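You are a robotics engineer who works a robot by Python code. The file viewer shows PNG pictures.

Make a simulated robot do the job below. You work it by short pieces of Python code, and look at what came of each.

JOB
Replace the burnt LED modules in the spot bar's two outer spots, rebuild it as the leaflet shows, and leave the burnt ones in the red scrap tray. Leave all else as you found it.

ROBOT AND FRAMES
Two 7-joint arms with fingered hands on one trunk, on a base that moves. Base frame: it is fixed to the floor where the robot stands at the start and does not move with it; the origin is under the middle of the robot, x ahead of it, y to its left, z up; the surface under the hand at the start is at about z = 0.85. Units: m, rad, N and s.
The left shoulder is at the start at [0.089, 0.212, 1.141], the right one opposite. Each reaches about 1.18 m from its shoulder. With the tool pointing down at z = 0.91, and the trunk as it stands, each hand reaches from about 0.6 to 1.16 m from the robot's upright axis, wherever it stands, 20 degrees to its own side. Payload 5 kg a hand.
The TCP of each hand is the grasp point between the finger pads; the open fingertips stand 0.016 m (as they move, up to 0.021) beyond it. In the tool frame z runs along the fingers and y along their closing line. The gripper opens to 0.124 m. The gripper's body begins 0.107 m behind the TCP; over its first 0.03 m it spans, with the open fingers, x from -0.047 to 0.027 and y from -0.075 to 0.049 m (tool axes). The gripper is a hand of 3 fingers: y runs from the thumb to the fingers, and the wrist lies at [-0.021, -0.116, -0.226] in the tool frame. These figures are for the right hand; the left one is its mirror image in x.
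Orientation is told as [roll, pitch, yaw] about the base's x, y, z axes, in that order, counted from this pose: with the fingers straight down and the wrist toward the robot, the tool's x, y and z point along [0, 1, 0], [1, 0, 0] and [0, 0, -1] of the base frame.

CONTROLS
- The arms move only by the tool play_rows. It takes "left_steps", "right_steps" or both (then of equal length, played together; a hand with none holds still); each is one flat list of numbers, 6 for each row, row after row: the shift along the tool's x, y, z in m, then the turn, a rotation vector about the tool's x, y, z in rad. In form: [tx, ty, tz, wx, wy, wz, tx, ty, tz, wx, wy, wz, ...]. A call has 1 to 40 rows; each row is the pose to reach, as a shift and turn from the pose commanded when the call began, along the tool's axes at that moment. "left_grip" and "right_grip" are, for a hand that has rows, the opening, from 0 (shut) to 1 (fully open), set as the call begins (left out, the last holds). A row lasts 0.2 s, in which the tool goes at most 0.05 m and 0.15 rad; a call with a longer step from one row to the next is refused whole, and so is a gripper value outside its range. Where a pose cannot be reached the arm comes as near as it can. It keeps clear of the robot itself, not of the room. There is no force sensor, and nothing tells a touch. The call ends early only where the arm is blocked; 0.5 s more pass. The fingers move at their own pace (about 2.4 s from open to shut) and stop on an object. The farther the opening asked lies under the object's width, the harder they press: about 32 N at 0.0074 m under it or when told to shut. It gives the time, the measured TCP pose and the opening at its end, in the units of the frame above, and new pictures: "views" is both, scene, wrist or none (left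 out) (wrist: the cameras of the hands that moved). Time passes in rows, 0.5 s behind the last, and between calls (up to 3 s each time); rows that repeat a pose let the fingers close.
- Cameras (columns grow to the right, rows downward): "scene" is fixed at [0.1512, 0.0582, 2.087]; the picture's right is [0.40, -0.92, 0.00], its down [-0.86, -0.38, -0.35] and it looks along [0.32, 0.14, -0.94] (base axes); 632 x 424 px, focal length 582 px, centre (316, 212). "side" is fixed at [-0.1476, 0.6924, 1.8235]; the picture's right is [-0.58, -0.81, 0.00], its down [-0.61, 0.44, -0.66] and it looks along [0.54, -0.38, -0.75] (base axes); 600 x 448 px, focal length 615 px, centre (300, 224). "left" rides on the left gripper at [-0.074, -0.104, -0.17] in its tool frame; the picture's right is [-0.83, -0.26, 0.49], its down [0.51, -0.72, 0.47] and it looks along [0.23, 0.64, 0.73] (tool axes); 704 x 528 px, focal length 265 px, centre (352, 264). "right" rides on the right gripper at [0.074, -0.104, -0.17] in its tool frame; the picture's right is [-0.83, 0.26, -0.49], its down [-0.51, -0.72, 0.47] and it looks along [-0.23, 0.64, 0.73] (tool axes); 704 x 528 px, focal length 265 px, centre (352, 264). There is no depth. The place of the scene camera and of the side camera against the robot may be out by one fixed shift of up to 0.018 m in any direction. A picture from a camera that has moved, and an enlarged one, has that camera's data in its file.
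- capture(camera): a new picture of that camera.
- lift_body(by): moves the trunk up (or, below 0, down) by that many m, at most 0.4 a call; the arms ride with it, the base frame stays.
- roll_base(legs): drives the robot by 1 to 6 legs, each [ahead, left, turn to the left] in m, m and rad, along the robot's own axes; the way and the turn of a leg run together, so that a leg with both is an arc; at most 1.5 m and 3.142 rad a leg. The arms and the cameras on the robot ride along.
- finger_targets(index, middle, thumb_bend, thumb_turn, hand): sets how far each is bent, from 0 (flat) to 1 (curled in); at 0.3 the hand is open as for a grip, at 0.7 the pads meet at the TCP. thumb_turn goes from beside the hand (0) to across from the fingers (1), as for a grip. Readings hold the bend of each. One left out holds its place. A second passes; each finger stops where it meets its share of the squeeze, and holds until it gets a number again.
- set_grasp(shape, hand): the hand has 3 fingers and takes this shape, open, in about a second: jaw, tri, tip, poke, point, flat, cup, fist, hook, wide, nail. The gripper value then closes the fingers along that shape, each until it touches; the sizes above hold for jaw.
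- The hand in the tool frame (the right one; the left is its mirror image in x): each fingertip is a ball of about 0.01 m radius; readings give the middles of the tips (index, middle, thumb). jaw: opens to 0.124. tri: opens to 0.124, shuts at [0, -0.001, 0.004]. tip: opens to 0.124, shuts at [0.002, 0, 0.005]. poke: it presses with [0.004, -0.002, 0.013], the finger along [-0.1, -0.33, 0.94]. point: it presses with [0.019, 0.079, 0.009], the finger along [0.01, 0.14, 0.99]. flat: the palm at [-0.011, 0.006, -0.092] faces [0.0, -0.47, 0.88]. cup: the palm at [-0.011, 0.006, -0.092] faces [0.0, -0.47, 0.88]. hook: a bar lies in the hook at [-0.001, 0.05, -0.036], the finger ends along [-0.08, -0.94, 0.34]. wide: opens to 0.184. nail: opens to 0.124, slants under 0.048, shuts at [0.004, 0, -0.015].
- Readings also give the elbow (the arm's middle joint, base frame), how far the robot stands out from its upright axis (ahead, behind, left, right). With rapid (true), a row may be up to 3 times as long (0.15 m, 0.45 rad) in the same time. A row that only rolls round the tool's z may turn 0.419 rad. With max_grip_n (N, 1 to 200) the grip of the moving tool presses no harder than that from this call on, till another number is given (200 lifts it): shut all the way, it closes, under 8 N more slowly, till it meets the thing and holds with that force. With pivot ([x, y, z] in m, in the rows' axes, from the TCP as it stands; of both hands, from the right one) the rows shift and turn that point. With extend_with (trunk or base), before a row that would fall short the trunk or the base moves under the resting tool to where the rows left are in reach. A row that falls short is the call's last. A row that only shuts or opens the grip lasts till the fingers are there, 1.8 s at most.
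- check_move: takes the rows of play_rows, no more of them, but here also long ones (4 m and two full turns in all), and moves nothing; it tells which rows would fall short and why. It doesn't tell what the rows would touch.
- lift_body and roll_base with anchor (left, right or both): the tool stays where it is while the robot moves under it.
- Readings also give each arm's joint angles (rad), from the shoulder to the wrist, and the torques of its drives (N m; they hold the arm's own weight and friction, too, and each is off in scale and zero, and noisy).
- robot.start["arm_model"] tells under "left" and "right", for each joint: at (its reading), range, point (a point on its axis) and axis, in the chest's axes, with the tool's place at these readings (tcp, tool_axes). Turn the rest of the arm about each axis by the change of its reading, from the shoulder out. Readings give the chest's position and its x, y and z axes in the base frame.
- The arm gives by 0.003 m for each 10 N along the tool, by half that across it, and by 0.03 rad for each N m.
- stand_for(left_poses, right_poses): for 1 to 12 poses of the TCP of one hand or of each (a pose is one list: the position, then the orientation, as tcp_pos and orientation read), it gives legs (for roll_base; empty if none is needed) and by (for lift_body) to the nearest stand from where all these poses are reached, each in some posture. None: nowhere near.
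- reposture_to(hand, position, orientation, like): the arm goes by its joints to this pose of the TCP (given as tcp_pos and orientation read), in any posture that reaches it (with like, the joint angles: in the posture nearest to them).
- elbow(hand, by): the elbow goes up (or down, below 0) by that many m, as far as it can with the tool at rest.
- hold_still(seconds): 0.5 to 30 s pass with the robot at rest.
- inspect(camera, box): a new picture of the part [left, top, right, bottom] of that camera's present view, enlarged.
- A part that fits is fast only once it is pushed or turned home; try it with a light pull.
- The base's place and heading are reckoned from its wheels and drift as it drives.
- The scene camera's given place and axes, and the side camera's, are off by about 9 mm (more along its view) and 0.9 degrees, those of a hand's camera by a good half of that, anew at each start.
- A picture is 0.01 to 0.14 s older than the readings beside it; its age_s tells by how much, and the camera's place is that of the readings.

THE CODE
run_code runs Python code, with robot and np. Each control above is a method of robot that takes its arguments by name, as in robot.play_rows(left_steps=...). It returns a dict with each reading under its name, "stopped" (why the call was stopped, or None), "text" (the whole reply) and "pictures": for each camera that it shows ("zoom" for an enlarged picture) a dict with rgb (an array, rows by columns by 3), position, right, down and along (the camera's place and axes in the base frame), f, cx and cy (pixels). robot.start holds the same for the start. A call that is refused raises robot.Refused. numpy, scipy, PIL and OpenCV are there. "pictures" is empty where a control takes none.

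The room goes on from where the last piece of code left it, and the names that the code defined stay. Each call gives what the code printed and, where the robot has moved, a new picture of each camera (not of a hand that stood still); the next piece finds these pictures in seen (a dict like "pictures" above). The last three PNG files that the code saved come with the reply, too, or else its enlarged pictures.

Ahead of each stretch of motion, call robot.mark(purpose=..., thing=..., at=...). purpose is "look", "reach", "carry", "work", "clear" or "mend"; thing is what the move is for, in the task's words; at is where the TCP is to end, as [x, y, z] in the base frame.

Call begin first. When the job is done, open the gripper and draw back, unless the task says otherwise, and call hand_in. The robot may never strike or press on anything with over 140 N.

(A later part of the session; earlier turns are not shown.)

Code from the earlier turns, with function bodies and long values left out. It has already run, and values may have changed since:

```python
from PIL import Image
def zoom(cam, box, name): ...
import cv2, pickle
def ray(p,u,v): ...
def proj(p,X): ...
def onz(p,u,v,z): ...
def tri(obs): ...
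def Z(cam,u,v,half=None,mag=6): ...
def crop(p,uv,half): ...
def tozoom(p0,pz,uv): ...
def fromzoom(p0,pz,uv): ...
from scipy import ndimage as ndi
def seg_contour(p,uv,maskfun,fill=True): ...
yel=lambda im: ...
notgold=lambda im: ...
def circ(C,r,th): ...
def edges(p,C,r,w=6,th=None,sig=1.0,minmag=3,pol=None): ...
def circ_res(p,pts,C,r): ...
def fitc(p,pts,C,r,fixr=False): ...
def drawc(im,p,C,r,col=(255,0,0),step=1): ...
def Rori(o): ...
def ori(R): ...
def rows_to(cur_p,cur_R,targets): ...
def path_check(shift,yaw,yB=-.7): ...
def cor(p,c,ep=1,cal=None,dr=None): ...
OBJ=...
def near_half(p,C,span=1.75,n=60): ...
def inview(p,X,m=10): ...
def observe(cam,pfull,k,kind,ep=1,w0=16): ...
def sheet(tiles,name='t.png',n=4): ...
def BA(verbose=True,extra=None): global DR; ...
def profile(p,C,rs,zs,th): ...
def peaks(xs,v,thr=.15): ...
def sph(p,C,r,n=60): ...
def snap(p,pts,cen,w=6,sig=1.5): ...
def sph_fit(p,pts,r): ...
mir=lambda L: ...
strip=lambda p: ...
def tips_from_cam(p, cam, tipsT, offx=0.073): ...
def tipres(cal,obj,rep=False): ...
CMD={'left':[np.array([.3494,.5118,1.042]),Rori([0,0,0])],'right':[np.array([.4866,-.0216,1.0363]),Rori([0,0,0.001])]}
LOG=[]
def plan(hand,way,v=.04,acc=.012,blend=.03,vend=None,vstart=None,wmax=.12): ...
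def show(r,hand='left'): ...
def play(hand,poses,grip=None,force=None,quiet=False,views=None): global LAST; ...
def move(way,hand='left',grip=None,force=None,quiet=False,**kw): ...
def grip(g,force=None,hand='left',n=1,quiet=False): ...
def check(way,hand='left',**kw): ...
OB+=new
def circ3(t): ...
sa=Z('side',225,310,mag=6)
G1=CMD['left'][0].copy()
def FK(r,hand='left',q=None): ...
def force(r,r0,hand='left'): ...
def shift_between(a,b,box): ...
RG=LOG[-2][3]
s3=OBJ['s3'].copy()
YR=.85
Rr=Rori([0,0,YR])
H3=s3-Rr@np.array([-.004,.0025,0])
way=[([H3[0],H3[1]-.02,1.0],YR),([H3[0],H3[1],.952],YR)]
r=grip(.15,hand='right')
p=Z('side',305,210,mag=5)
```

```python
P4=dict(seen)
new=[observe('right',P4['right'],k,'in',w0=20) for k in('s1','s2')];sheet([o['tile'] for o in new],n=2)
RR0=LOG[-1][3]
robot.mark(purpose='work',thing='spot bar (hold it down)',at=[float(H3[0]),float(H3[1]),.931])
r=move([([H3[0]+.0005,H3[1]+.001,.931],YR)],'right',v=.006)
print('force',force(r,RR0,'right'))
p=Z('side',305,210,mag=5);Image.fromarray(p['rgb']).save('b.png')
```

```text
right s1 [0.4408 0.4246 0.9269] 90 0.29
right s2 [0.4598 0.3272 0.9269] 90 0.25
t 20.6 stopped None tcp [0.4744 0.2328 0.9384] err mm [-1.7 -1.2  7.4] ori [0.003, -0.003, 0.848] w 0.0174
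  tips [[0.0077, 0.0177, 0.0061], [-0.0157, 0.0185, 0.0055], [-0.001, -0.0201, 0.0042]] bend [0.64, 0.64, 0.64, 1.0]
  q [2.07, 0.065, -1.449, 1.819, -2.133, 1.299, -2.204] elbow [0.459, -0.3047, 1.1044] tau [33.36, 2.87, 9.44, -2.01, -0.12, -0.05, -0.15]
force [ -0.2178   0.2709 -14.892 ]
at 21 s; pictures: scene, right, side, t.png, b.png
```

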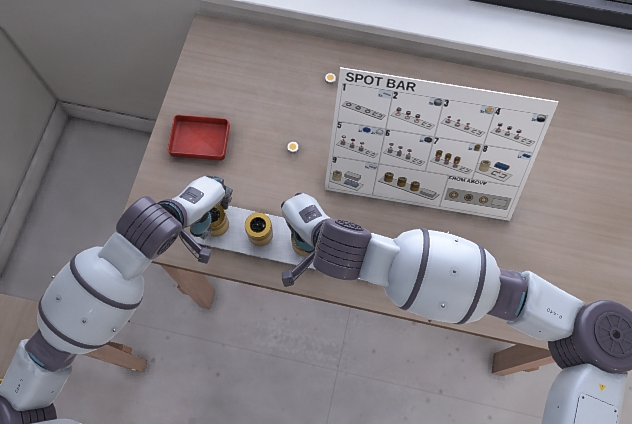

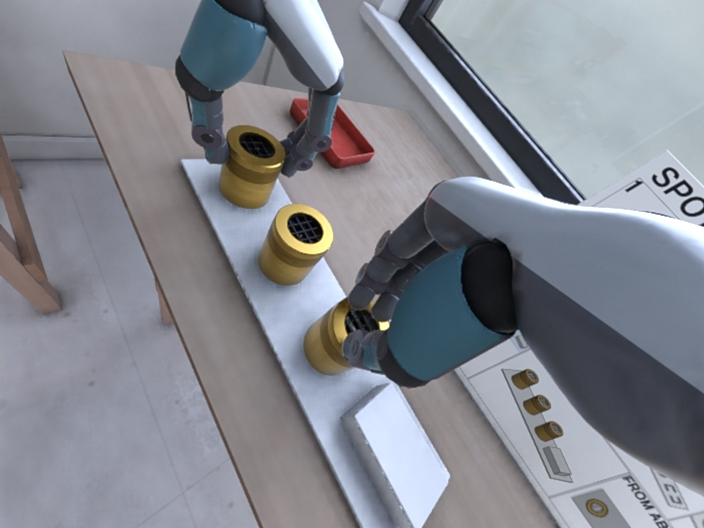

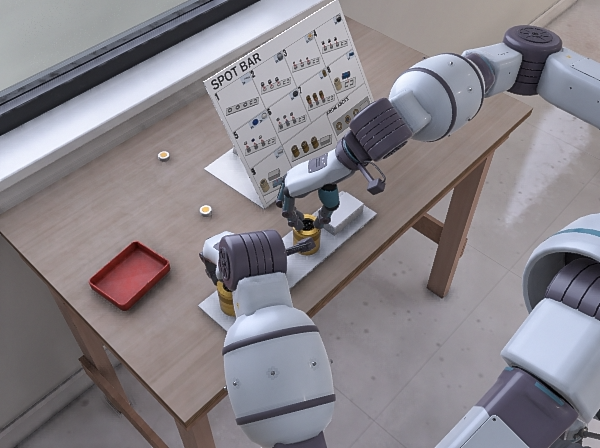

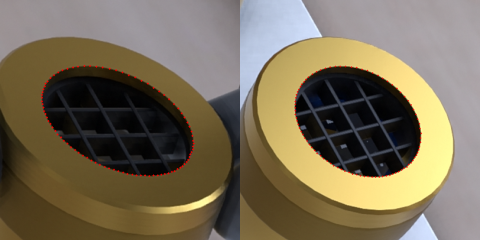

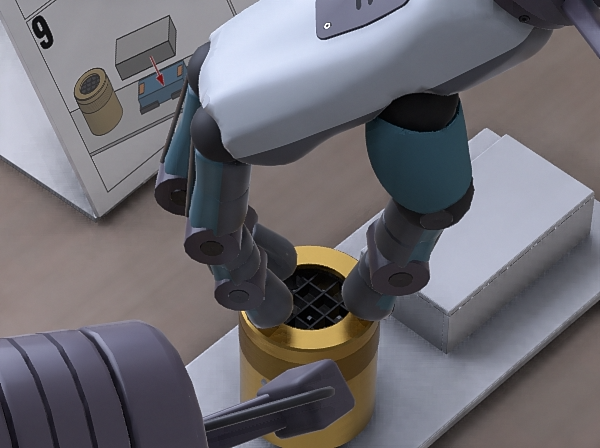

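```python
OB+=new
def both(lw,rw,n,lg=None,rg=None):
    global LAST
    kw={}
    for h,w,g in(('left',lw,lg),('right',rw,rg)):
        kw[h+'_steps']=rows_to(*CMD[h],w)
        if g is not None: kw[h+'_grip']=float(g)
    r=robot.play_rows(**kw);LAST=r
    for h,w in(('left',lw),('right',rw)):
        CMD[h]=[np.array(w[-1][0]),w[-1][1]];LOG.append((h,CMD[h][0].copy(),CMD[h][1].copy(),{k:v for k,v in r.items() if k!='pictures'}));show(r,h)
    if r['stopped']: print(r['text']);raise RuntimeError(r['stopped'])
    return r
robot.mark(purpose='work',thing='sleeve of the left outer spot (pull off)',at=[float(G1[0]),float(G1[1]),1.0])
Rl=CMD['left'][1];rp,Rr=CMD['right']
lw=[(G1+[0,0,d],Rl) for d in(.003,.0055,.008,.010,.012,.014)]
rw=[(rp-[0,0,d],Rr) for d in(.002,.004,.004,.004,.004,.004)]
r=both(lw,rw,6)
print('force L',force(r,RG),'R',force(r,RR0,'right'))
se=Z('side',225,310,mag=6);print('plate corner px (6x)',shift_between(sa,se,(120,150,200,240)))
p=Z('right',250,165,mag=5);Image.fromarray(p['rgb']).save('a.png')
```

```text
t 22.3 stopped None tcp [0.4385 0.4256 0.9168] err mm [ -4.    0.2 -10.2] ori [-0.001, 0.007, 0.001] w 0.0447
  tips [[-0.008, 0.0362, 0.0052], [0.0161, 0.0342, 0.0047], [-0.0001, -0.0316, 0.0035]] bend [0.53, 0.54, 0.57, 1.0]
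  q [0.175, 1.148, 0.691, 2.201, 1.168, -1.386, 0.337] elbow [-0.0665, 0.5571, 0.9707] tau [20.69, 38.06, 26.03, 8.01, -0.69, 3.99, 0.38]
t 22.3 stopped None tcp [0.4751 0.2332 0.9385] err mm [-1.  -0.8 11.5] ori [0.004, 0.001, 0.851] w 0.0196
  tips [[0.0093, 0.0178, 0.0052], [-0.0157, 0.0185, 0.0055], [-0.0014, -0.0208, 0.0029]] bend [0.65, 0.64, 0.64, 1.0]
  q [2.072, 0.065, -1.447, 1.819, -2.129, 1.299, -2.208] elbow [0.459, -0.3047, 1.1044] tau [28.31, 1.99, 3.69, -3.12, 0.05, 0.27, -0.2]
force L [ 0.558  -0.4273 24.7311] R [  1.6654   3.8781 -25.9032]
plate corner px (6x) (array([2.6416, 4.4721]), 0.9979996405059094)
at 22 s; pictures: scene, left, side, a.png
```

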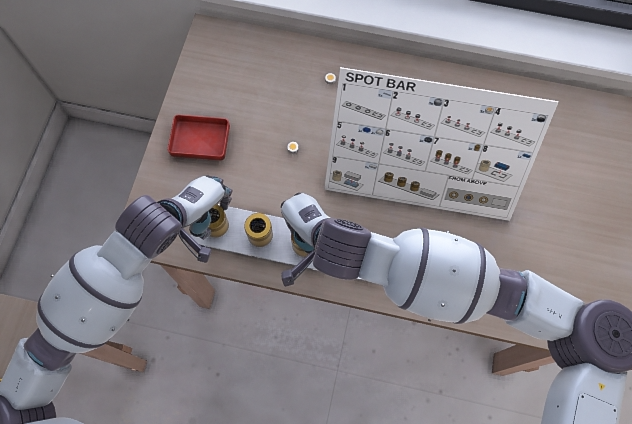

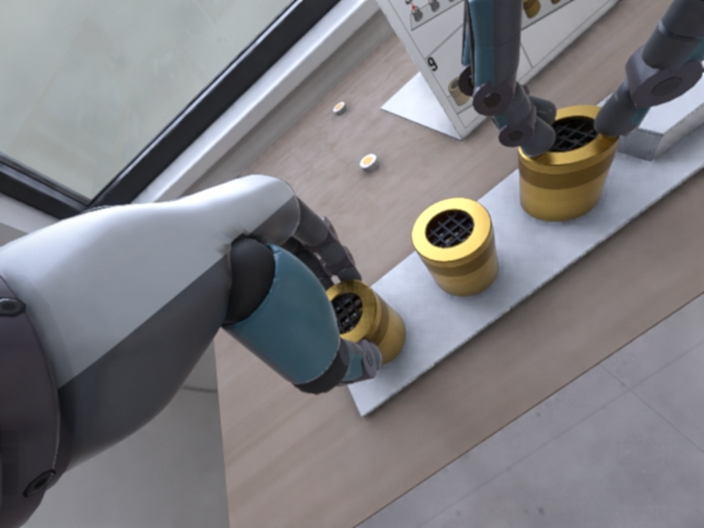

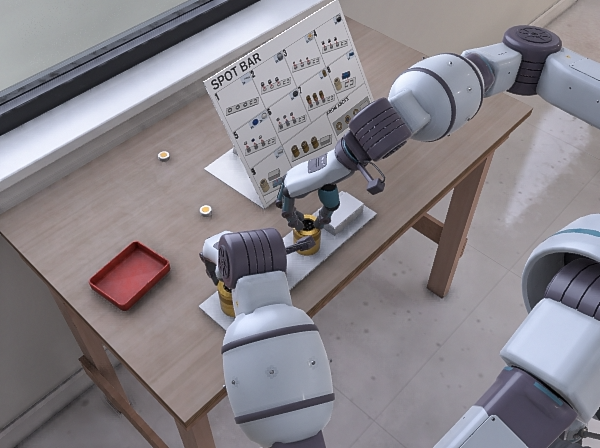

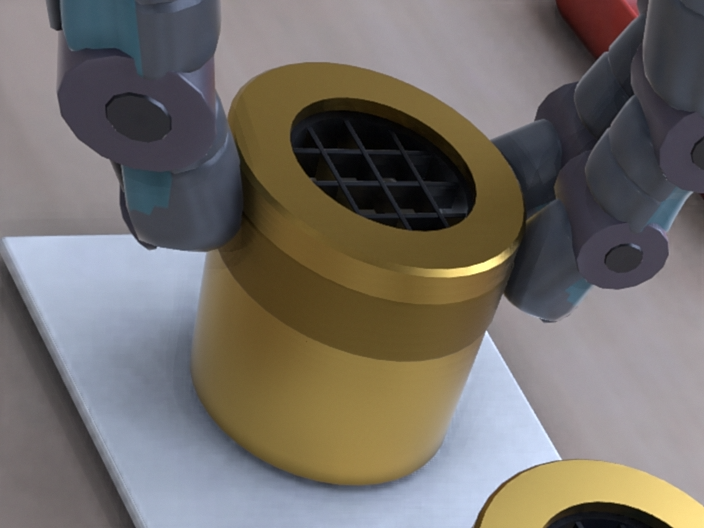

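```python
Rl=CMD['left'][1];rp,Rr=CMD['right']
lw=[(G1+[-.001*min(1,i/3),0,d],Rl) for i,d in enumerate((.014,.015,.016,.017,.018,.019))]
rw=[(rp-[0,0,d],Rr) for d in(.003,.006,.008,.008,.008,.008)]
r=both(lw,rw,6)
print('force L',force(r,RG),'R',force(r,RR0,'right'))
se=Z('side',225,310,mag=6);print('plate corner px (6x)',shift_between(sa,se,(120,150,200,240)))
p=Z('right',250,165,mag=5);Image.fromarray(p['rgb']).save('a.png')
```

```text
t 24.9 stopped None tcp [0.4419 0.4224 0.9403] err mm [ 0.4 -3.   8.3] ori [0.0, -0.009, 0.0] w 0.0104
  tips [[-0.0088, 0.0158, 0.005], [0.0145, 0.0156, 0.0053], [-0.001, -0.0143, 0.0031]] bend [0.65, 0.66, 0.67, 1.0]
  q [0.19, 1.168, 0.709, 2.196, 1.192, -1.398, 0.342] elbow [-0.0597, 0.5609, 0.9772] tau [2.27, 25.47, 7.26, 1.25, -0.59, -0.95, -0.41]
t 24.9 stopped None tcp [0.4739 0.2311 0.9379] err mm [-2.2 -2.9 18.9] ori [0.007, -0.014, 0.85] w 0.02
  tips [[0.0095, 0.0197, 0.0052], [-0.0157, 0.0185, 0.0055], [0.0006, -0.019, 0.0033]] bend [0.63, 0.64, 0.63, 1.0]
  q [2.065, 0.066, -1.45, 1.82, -2.142, 1.288, -2.206] elbow [0.4588, -0.3075, 1.1043] tau [21.94, 1.93, -2.38, -1.76, 1.96, 1.22, -0.21]
force L [  0.9393   3.0959 -16.694 ] R [ -2.3069   2.3633 -36.1633]
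plate corner px (6x) (array([2.381 , 4.4665]), 0.9976513720949833)
at 25 s; pictures: scene, left, side, a.png
```

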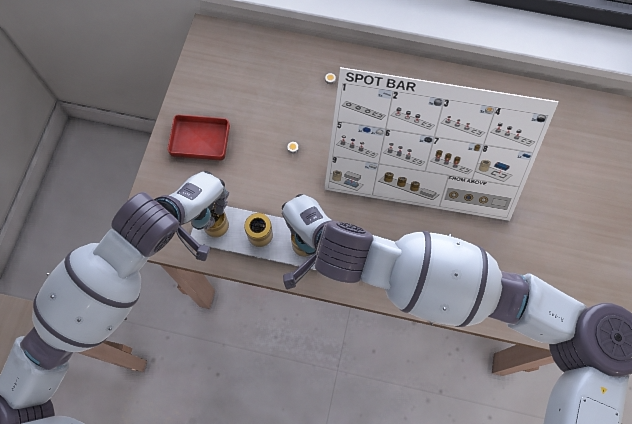

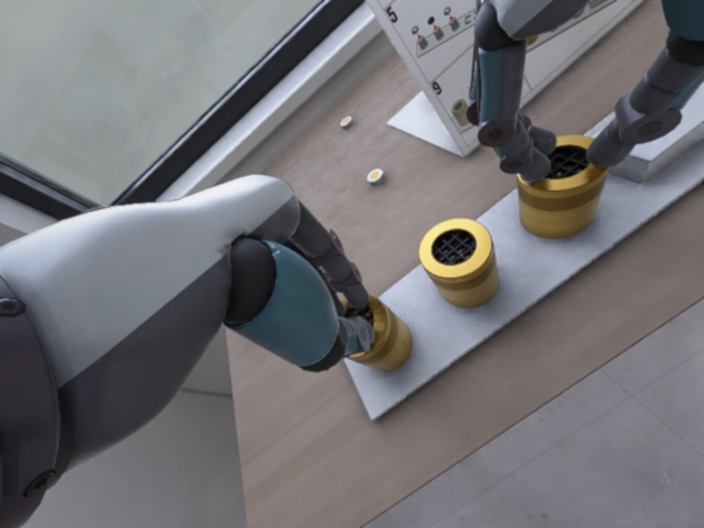

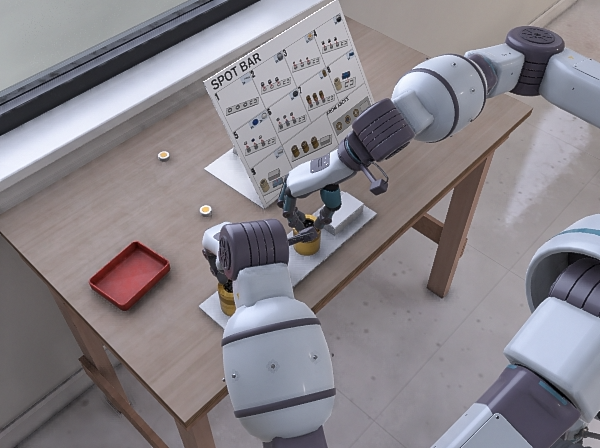

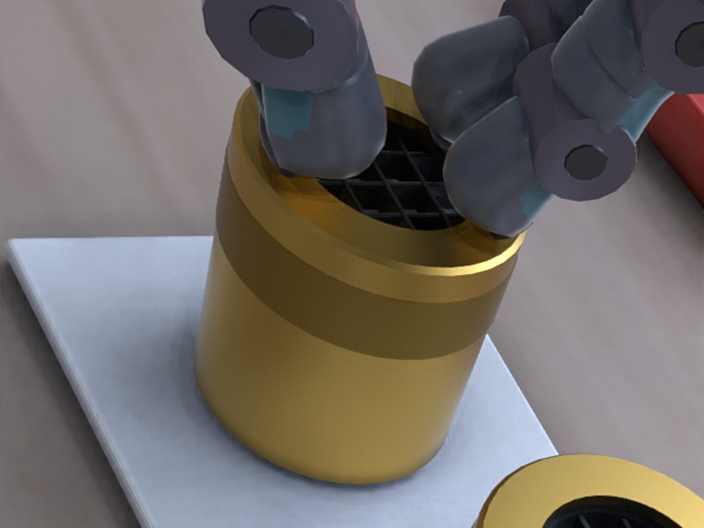

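```python
robot.mark(purpose='mend',thing='sleeve of the left outer spot (grip anew, lower)',at=[.4405,.4255,.895])
r=move([([.4405,.4255,.949],0)],v=.01,grip=.72,force=200)
pf=robot.capture(camera='scene')['pictures']['scene']
o=observe('scene',pf,'s2','in',w0=10);print((o['C']-OBJ['s2'])*1e3)
pf=robot.capture(camera='left')['pictures']['left']
os_=[observe('left',pf,k,'in',w0=14) for k in('s1','s2')]
sheet([o['tile']]+[x['tile'] for x in os_],n=3)
p=Z('right',250,150,mag=4);Image.fromarray(p['rgb']).save('a.png')
```

```text
t 25.9 stopped None tcp [0.4384 0.4262 0.9481] err mm [-2.1  0.7 -0.9] ori [0.001, -0.004, 0.001] w 0.0635
  tips [[-0.0076, 0.0425, 0.0046], [0.016, 0.0422, 0.005], [-0.0002, -0.0443, 0.0047]] bend [0.49, 0.49, 0.5, 1.0]
  q [0.195, 1.173, 0.724, 2.197, 1.204, -1.419, 0.342] elbow [-0.0604, 0.5616, 0.9766] tau [10.22, 32.1, 14.28, 4.0, -0.11, 1.34, 0.06]
scene s2 [0.4601 0.33   0.9269] 90 0.01
[-1.2621  0.1628  0.    ]
left s1 [0.4413 0.4265 0.9269] 90 0.18
left s2 [0.4608 0.3291 0.9269] 90 0.03
at 26 s; pictures: scene, left, side, t.png, a.png
```

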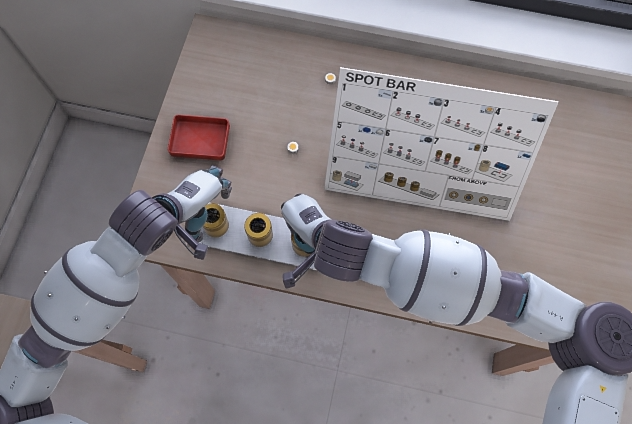

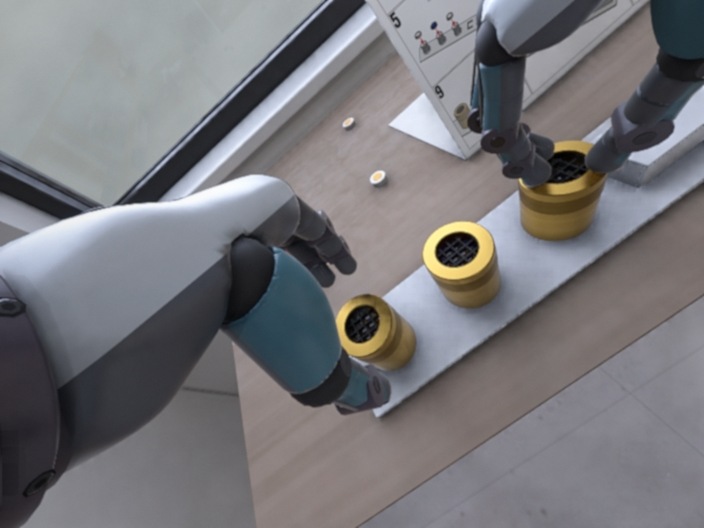

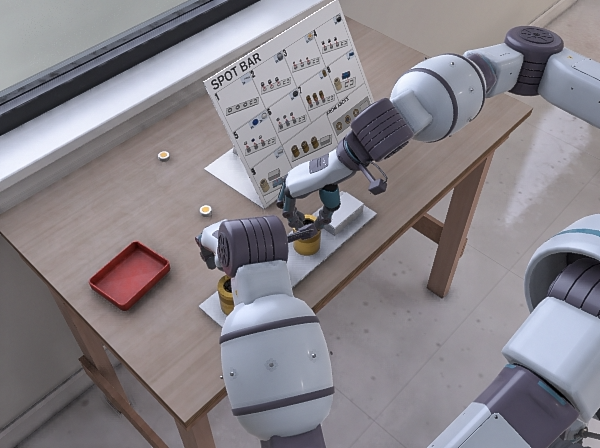

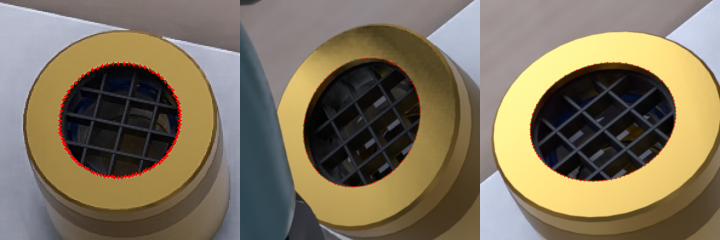

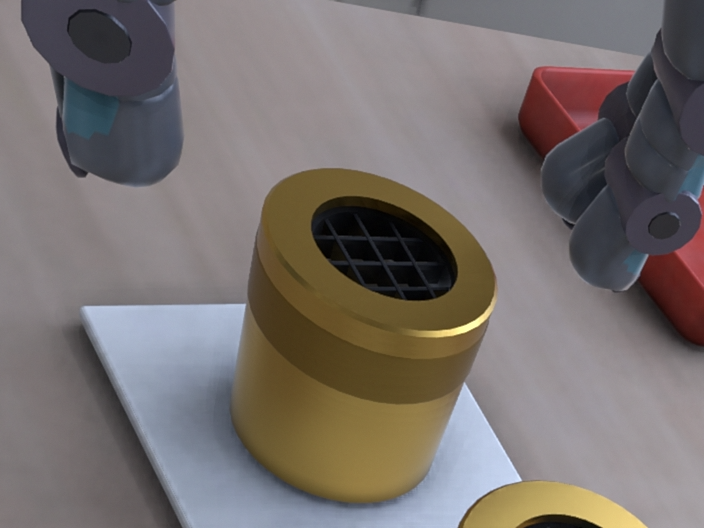

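```python
r=move([([.4415,.4255,.893],0)],v=.02)
r=grip(0,force=200)
print(circ3(r['left_fingertips']));RG=LOG[-1][3];G1=CMD['left'][0].copy()
p=Z('right',250,165,mag=4);Image.fromarray(p['rgb']).save('a.png')
```

```text
t 28.2 stopped None tcp [0.4406 0.4255 0.892 ] err mm [-0.9  0.  -1. ] ori [0.001, -0.004, 0.001] w 0.09
  tips [[-0.0078, 0.0537, 0.0052], [0.0164, 0.054, 0.0045], [-0.0001, -0.0554, 0.0046]] bend [0.41, 0.41, 0.41, 0.99]
  q [0.162, 1.119, 0.654, 2.194, 1.122, -1.344, 0.321] elbow [-0.074, 0.5503, 0.9577] tau [9.24, 30.32, 14.28, 5.36, -0.13, 1.3, 0.04]
t 30.8 stopped None tcp [0.441  0.4255 0.8915] err mm [-0.5  0.  -1.5] ori [0.001, -0.004, 0.003] w 0.0458
  tips [[-0.0088, 0.034, 0.0047], [0.0159, 0.0335, 0.0036], [-0.0001, -0.0329, 0.003]] bend [0.54, 0.55, 0.57, 1.0]
  q [0.162, 1.117, 0.654, 2.192, 1.122, -1.342, 0.321] elbow [-0.074, 0.5503, 0.9577] tau [8.73, 29.83, 15.16, 5.91, -0.11, 1.02, -0.04]
(array([0.0029, 0.0015]), np.float64(0.03453578448788695))
at 31 s; pictures: scene, right, left, side, a.png
```

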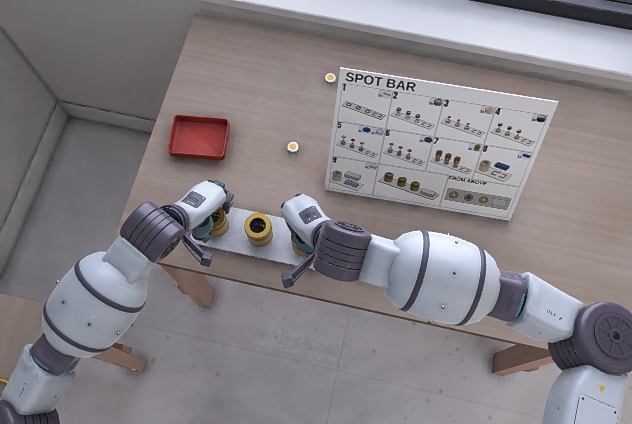

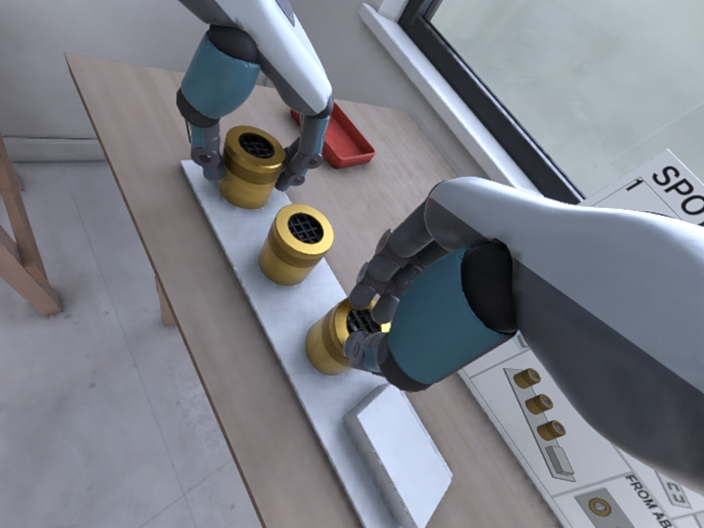

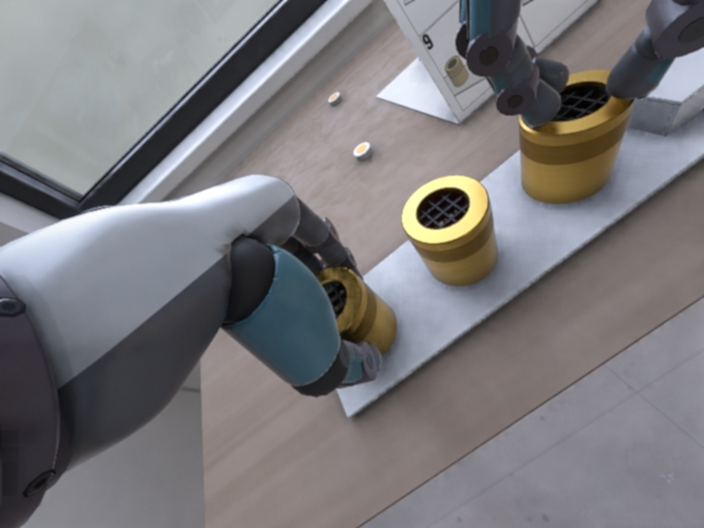

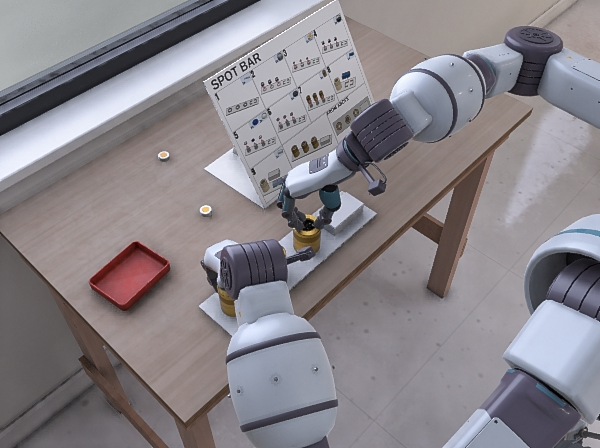

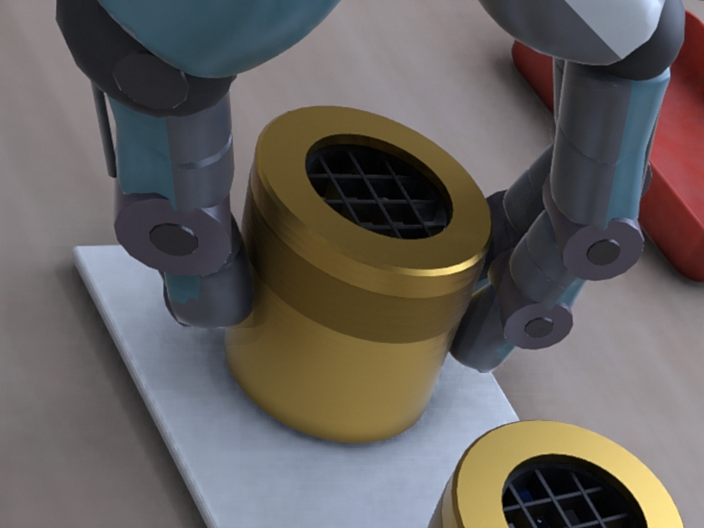

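```python
robot.mark(purpose='work',thing='sleeve of the left outer spot (pull off)',at=[float(G1[0]),float(G1[1]),.99])
Rl=CMD['left'][1]
r=play('left',[(G1+[0,0,d],Rl) for d in(.004,.008,.012,.016,.020)])
print('force L',force(r,RG),'R',force(r,RR0,'right'))
p=Z('right',250,165,mag=4);Image.fromarray(p['rgb']).save('a.png')
se=Z('side',225,310,mag=6);print('plate corner px (6x)',shift_between(sa,se,(120,150,200,240)))
lag=CMD['left'][0][2]-r['left_tcp_pos'][2]
if lag>.007:
    r=play('left',[(G1+[0,0,d],Rl) for d in(.012,.007)])
    print('force L',force(r,RG))
```

```text
t 32.1 stopped None tcp [0.4416 0.4258 0.8973] err mm [  0.1   0.3 -15.7] ori [-0.001, 0.007, -0.001] w 0.0427
  tips [[-0.0088, 0.034, 0.0047], [0.0159, 0.0337, 0.0043], [-0.0001, -0.0329, 0.003]] bend [0.54, 0.55, 0.57, 1.0]
  q [0.169, 1.129, 0.663, 2.194, 1.14, -1.361, 0.326] elbow [-0.0703, 0.555, 0.9617] tau [21.84, 38.8, 28.32, 9.09, -0.66, 4.06, 0.31]
force L [-0.329   0.7726 28.1564] R [  3.0184   4.4015 -39.8245]
plate corner px (6x) (array([2.679, 4.804]), 0.9971472014732373)
t 32.9 stopped None tcp [0.4423 0.4263 0.8973] err mm [ 0.8  0.8 -2.7] ori [0.002, 0.001, 0.0] w 0.0427
  tips [[-0.0088, 0.034, 0.0047], [0.0159, 0.0337, 0.0043], [-0.0001, -0.0329, 0.003]] bend [0.54, 0.55, 0.57, 1.0]
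  q [0.168, 1.126, 0.66, 2.194, 1.131, -1.354, 0.325] elbow [-0.0709, 0.5539, 0.9579] tau [14.01, 33.44, 19.08, 6.79, -0.61, 2.63, 0.21]
force L [3.2116 0.1604 8.8507]
at 33 s; pictures: scene, left, side, a.png
```

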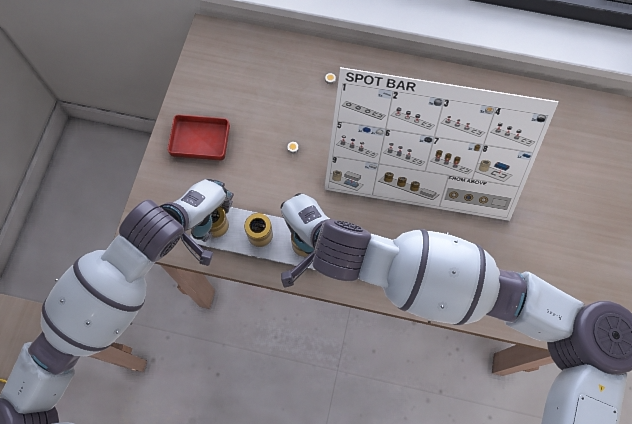

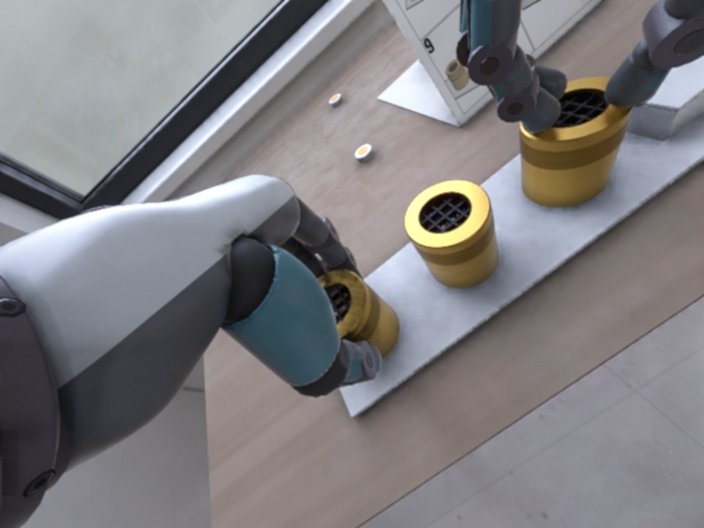

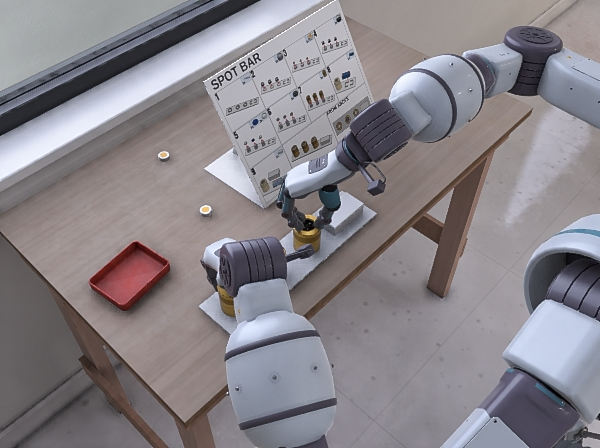

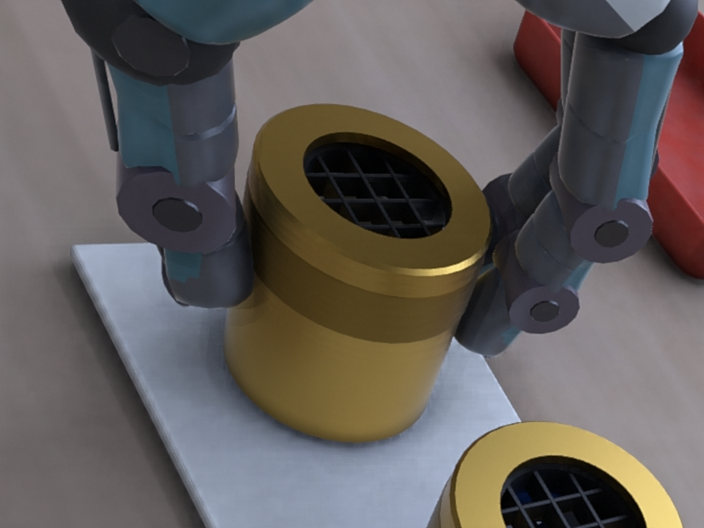

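```python
def wrench(r,r0,hand='left'):
    _,J,_=FK(r,hand);d=np.array(r[hand+'_joint torques'])-np.array(r0[hand+'_joint torques'])
    w=1/np.array([.7,.7,.6,.5,.15,.15,.08]);A=J.T*w[:,None]
    reg=np.diag([1/40]*3+[1/.7,1/.7,1/2])
    return np.linalg.lstsq(np.vstack([A,reg]),np.r_[d*w,np.zeros(6)],rcond=None)[0]
robot.mark(purpose='work',thing='sleeve of the left outer spot (try a turn)',at=[float(G1[0]),float(G1[1]),.898])
AX=np.array([G1[0],G1[1]+.002,.8985])
def about(AX,yaw,z=None,off=np.array([.002,0,0])):
    R=Rori([0,0,yaw]);p=AX-R@off
    if z is not None: p[2]=z
    return (p,R)
pa_=Z('right',250,165,mag=4);sa2=Z('side',225,310,mag=6)
r=play('left',[about(AX,y) for y in(.04,.09,.15,.2)])
print('wrench',wrench(r,RG))
p=Z('right',250,165,mag=4);Image.fromarray(np.hstack([pa_['rgb'],p['rgb']])).save('a.png')
se=Z('side',225,310,mag=6);print('plate corner px (6x)',shift_between(sa2,se,(120,150,200,240)))
```

```text
t 34.1 stopped None tcp [0.4415 0.4243 0.8948] err mm [-0.4 -1.2 -3.7] ori [0.001, -0.004, 0.192] w 0.0427
  tips [[-0.0098, 0.0326, 0.0048], [0.0152, 0.0331, 0.0052], [0.0026, -0.0327, 0.0031]] bend [0.54, 0.55, 0.6, 1.0]
  q [0.178, 1.134, 0.628, 2.238, 1.004, -1.407, 0.555] elbow [-0.0662, 0.5556, 0.9614] tau [12.35, 31.09, 18.14, 5.16, -1.39, 1.23, 0.18]
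wrench [0.556  2.5513 5.386  0.2287 0.0034 0.4728]
plate corner px (6x) (array([ 0.0978, -0.0651]), 0.9990077312618496)
at 34 s; pictures: scene, left, side, a.png
```

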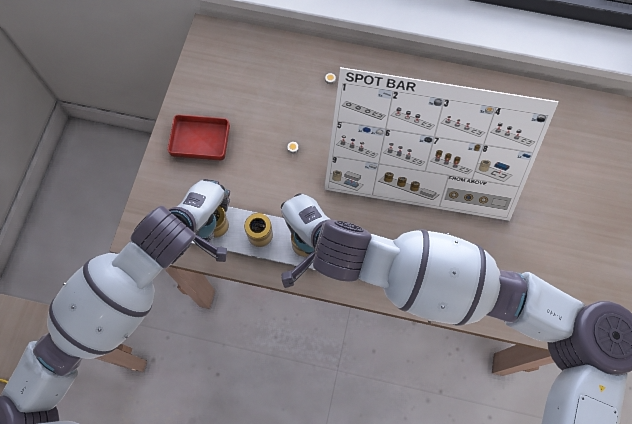

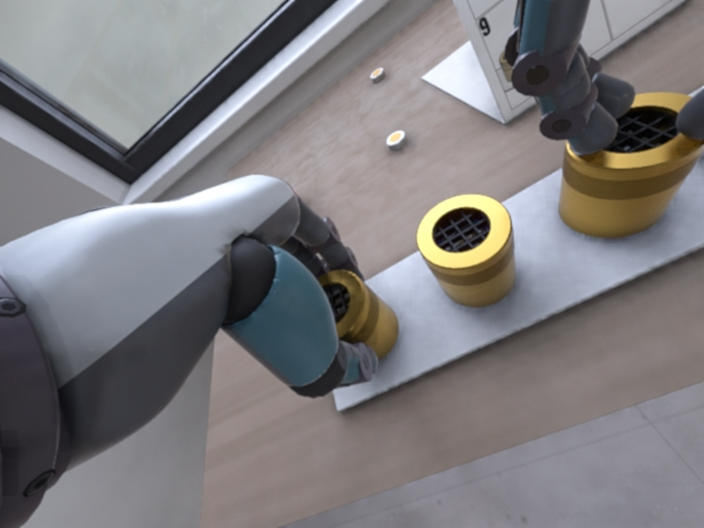

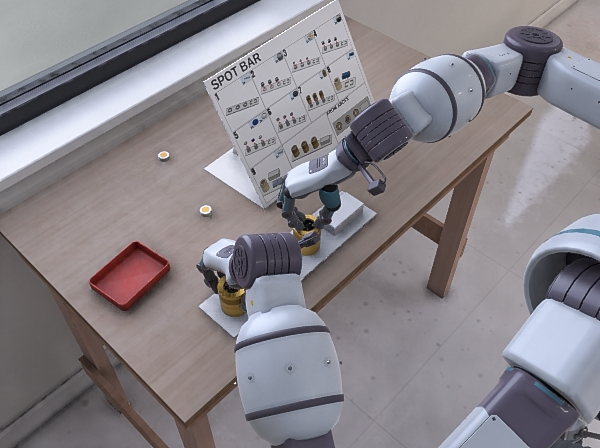

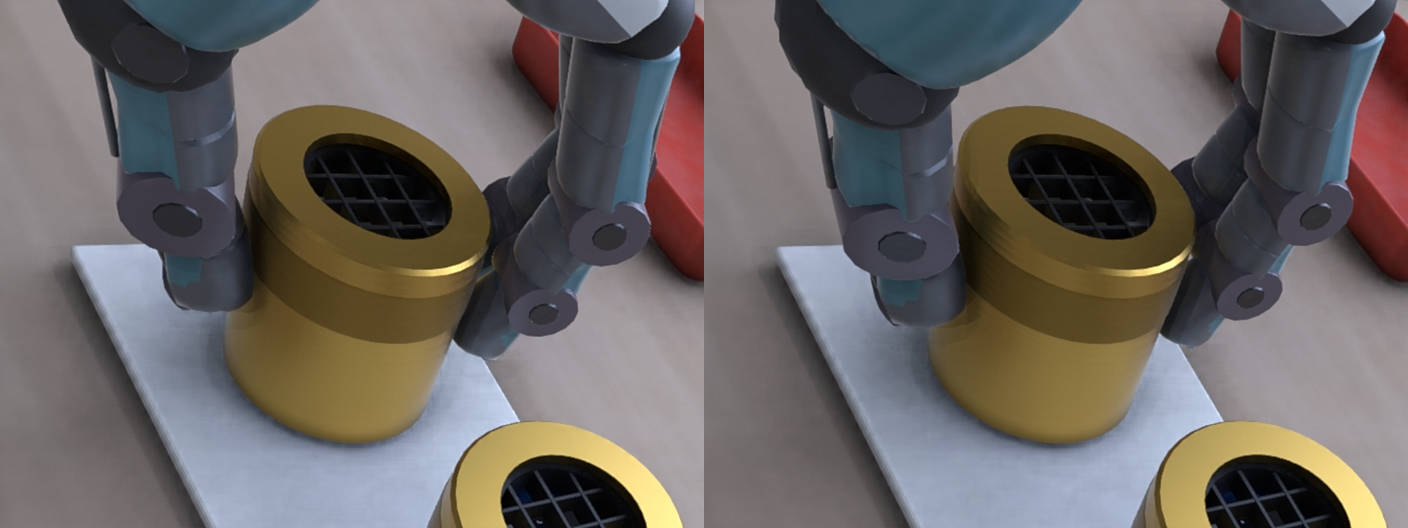

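```python
a=pa_['rgb'][90:460,215:505].astype(float);b=p['rgb'][90:460,215:505].astype(float)
d=np.clip(128+6*(b-a),0,255)
up=lambda im,f=2.5:cv2.resize(im.astype(np.uint8),None,fx=f,fy=f,interpolation=cv2.INTER_CUBIC)
Image.fromarray(up(np.hstack([a,b,d]),1.6)).save('a.png')
a=pa_['rgb'][220:310,330:500];b=p['rgb'][220:310,330:500]
Image.fromarray(up(np.vstack([a,b]),5)).save('b.png')
p6=Z('right',255,160,mag=7);Image.fromarray(p6['rgb']).save('c.png')
```

```text
at 34 s; pictures: a.png, b.png, c.png
```

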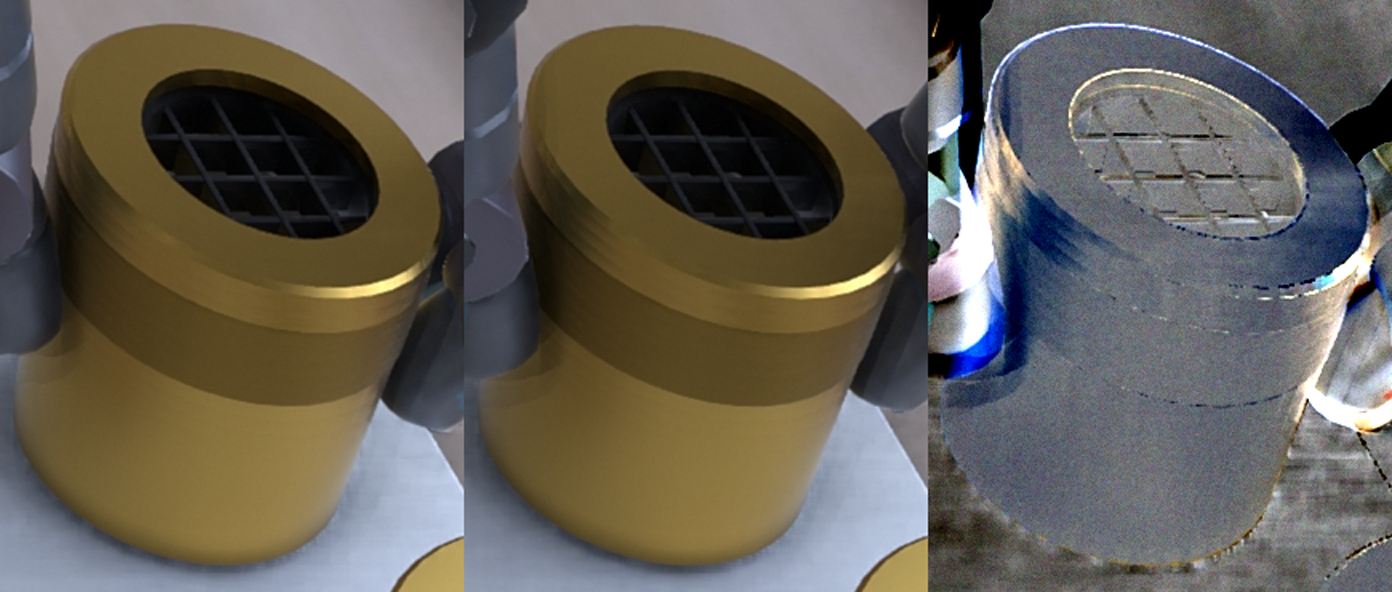

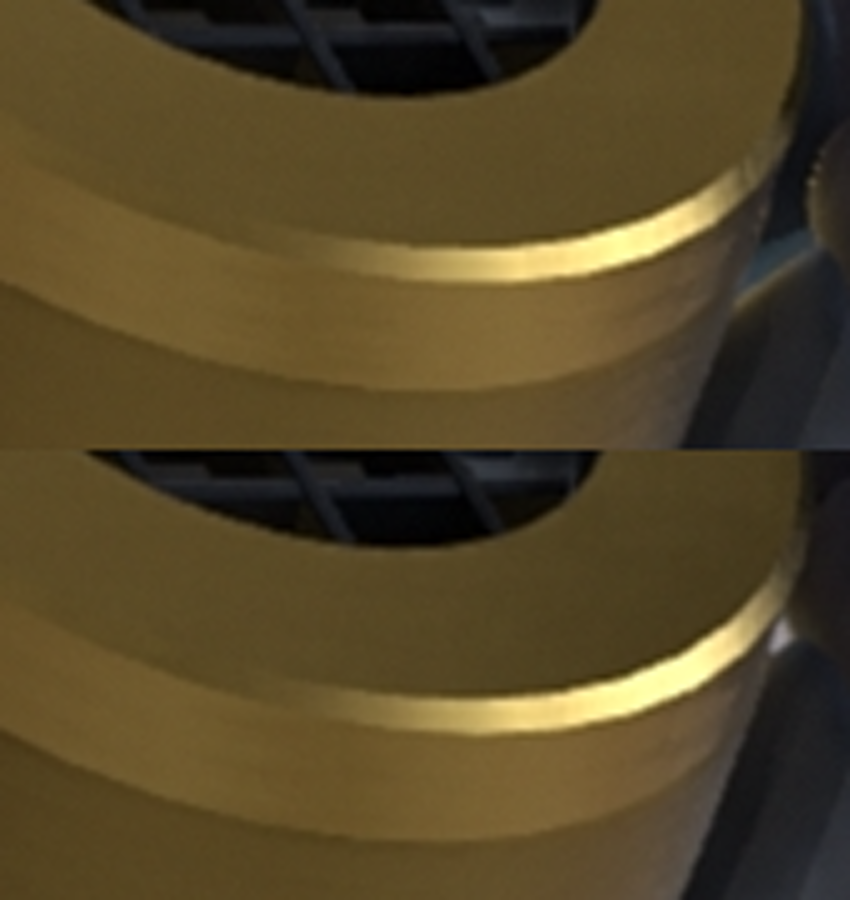

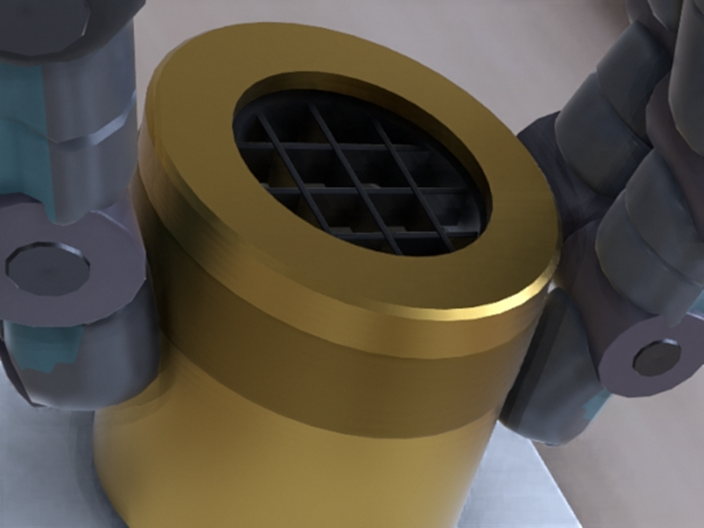

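```python
def facet(pz,cam,C,r,th,w=3,pol=(.7,.7,0)):
    pc=cor(pz,cam);im=cv2.GaussianBlur(pc['rgb'].astype(np.float32),(0,0),.8)@np.array([.5,.5,0],np.float32)
    s=np.linspace(-w,w,41)*1e-3*.3;out=[]
    for t in th:
        q=proj(pc,np.array(C)+(r+s)[:,None]*np.array([np.cos(t),np.sin(t),0]))-.5
        v=ndi.map_coordinates(im,[q[:,1],q[:,0]],order=1);g=np.abs(np.gradient(v))**2
        out.append((g*s).sum()/g.sum())
    out=np.array(out);return out-np.polyval(np.polyfit(th-th.mean(),out,5),th-th.mean())
import matplotlib;matplotlib.use('Agg');import matplotlib.pyplot as plt
fig,ax=plt.subplots(3,1,figsize=(10,9))
for nm,pz in(('before',pa_),('after',p)):
    pc=cor(pz,'right');C=np.array([.4405,.426,.9269])
    for w in(14,6,3):
        pts=edges(pc,C,.01725,w,pol=(.7,.7,0),th=near_half(pc,C,1.9));C,_,e=fitc(pc,pts,C,.01725,True)
    th=near_half(pc,C,1.2,400);f1=facet(pz,'right',C,.01725,th);ax[0].plot(th,f1*1e3,label=nm)
    zs=np.arange(.89,.925,.0001);pk=peaks(zs,profile(pc,C,0*zs+.028,zs,near_half(pc,C,.3,19)),.2);print(nm,C,pk)
    zb=[z for z,_ in pk if .897<z<.908][0]
    th2=near_half(pc,C,.9,400);f2=facet(pz,'right',[C[0],C[1],zb],.028,th2,w=4);ax[1].plot(th2,f2*1e3)
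    N=np.arange(16,100)
    for t_,f_ in((th,f1),(th2,f2)):
        F=np.array([(f_*np.exp(-1j*n*t_)).mean() for n in N]);i=abs(F).argmax();print('  N',N[i],abs(F[i])*2e3,{n:(round(abs(F[n-16])*2e3,3),round(float(np.angle(F[n-16])),2)) for n in(32,40,48,64)})
        ax[2].plot(N,abs(F)*2e3)
ax[0].legend();plt.savefig('a.png',dpi=80);plt.close()
```

```text
Traceback (most recent call last):
  File "code38", line 10, in <module>
    import matplotlib;matplotlib.use('Agg');import matplotlib.pyplot as plt
    ^^^^^^^^^^^^^^^^^
ModuleNotFoundError: No module named 'matplotlib'
at 34 s; pictures: none, as the robot has not moved
```

```python
def facetspec(pz,C0=(.4405,.426,.9269)):
    pc=cor(pz,'right');C=np.array(C0)
    for w in(14,6,3):
        pts=edges(pc,C,.01725,w,pol=(.7,.7,0),th=near_half(pc,C,1.9));C,_,e=fitc(pc,pts,C,.01725,True)
    th=near_half(pc,C,1.2,400);f1=facet(pz,'right',C,.01725,th)
    zs=np.arange(.89,.925,.0001);pk=peaks(zs,profile(pc,C,0*zs+.028,zs,near_half(pc,C,.3,19)),.2);print(C,pk)
    zb=[z for z,_ in pk if .897<z<.908][0]
    th2=near_half(pc,C,.9,400);f2=facet(pz,'right',[C[0],C[1],zb],.028,th2,w=4)
    N=np.arange(16,100)
    for t_,f_ in((th,f1),(th2,f2)):
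        F=np.array([(f_*np.exp(-1j*n*t_)).mean() for n in N]);i=abs(F).argmax();print('  N',N[i],round(abs(F[i])*2e3,3),{n:(round(float(abs(F[n-16])*2e3),3),round(float(np.angle(F[n-16])),2)) for n in(32,36,40,48,64)})
facetspec(pa_);facetspec(p);facetspec(p6)
```

```text
[0.438  0.4246 0.9269] [(0.9032, 6.2), (0.9191, 5.0)]
  N 40 0.025 {32: (0.013, 1.41), 36: (0.007, -0.08), 40: (0.025, -1.95), 48: (0.008, 0.48), 64: (0.006, -1.02)}
  N 39 0.045 {32: (0.022, 2.8), 36: (0.03, 1.29), 40: (0.043, -0.9), 48: (0.021, 2.96), 64: (0.009, -3.1)}
[0.4373 0.4232 0.9269] [(0.9032, 6.2), (0.9191, 4.9)]
  N 24 0.015 {32: (0.004, 1.98), 36: (0.005, -0.87), 40: (0.003, 0.61), 48: (0.004, -0.16), 64: (0.008, -1.67)}
  N 39 0.035 {32: (0.009, -0.97), 36: (0.014, -3.11), 40: (0.033, 1.15), 48: (0.01, -1.67), 64: (0.018, 0.8)}
[0.4394 0.4253 0.9269] [(0.9006, 7.5), (0.9167, 6.3), (0.9238, 3.3)]
  N 17 0.147 {32: (0.063, -0.98), 36: (0.047, -2.5), 40: (0.017, -1.24), 48: (0.095, -0.8), 64: (0.008, 1.67)}
  N 21 0.064 {32: (0.031, -3.01), 36: (0.029, 2.25), 40: (0.05, 1.59), 48: (0.04, -1.2), 64: (0.03, -0.34)}
at 34 s; pictures: none, as the robot has not moved
```

```python
ps=[about(AX,y,z) for y,z in((.26,.8995),(.34,.9005),(.42,.901),(.5,.901),(.56,.901),(.6,.901))]
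print(robot.check_move(left_steps=rows_to(*CMD['left'],ps+[about(AX,.8,.901),about(AX,.8,1.0)]))['text'])
robot.mark(purpose='work',thing='sleeve of the left outer spot (turn it loose)',at=[float(G1[0]),float(G1[1]),.901])
r=play('left',ps)
print('wrench',wrench(r,RG))
p2=Z('right',250,165,mag=4);Image.fromarray(np.hstack([p['rgb'],p2['rgb']])).save('a.png')
se=Z('side',225,310,mag=6);print('plate corner px (6x)',shift_between(sa2,se,(120,150,200,240)))
facetspec(p2)
```

```text
every row is in reach
left fingertips at the last pose, as now bent (base frame): [[0.472, 0.443, 0.995], [0.454, 0.46, 0.995], [0.417, 0.404, 0.997]]
t 35.8 stopped None tcp [0.4438 0.4269 0.8975] err mm [ 1.2  1.1 -3.5] ori [0.0, -0.003, 0.601] w 0.0419
  tips [[-0.0101, 0.0341, 0.0061], [0.0147, 0.0317, 0.0052], [-0.0028, -0.0329, 0.0031]] bend [0.54, 0.56, 0.57, 1.0]
  q [0.223, 1.227, 0.511, 2.29, 0.824, -1.576, 1.054] elbow [-0.0431, 0.5681, 0.9921] tau [14.5, 33.85, 18.25, 6.53, -1.19, 1.13, 0.14]
wrench [ 2.8337 -1.5274  9.9332  0.6089  0.9829  0.6818]
plate corner px (6x) (array([0.0037, 0.1014]), 0.9934169576370183)
[0.4389 0.4257 0.9269] [(0.9031, 5.5), (0.9181, 2.0), (0.919, 4.3)]
  N 17 0.068 {32: (0.009, -0.12), 36: (0.008, 2.71), 40: (0.014, -2.17), 48: (0.02, -1.7), 64: (0.028, -0.61)}
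  N 92 0.113 {32: (0.08, 2.28), 36: (0.074, -0.65), 40: (0.092, -2.63), 48: (0.065, -1.05), 64: (0.026, 1.07)}
at 36 s; pictures: scene, left, side, a.png
```

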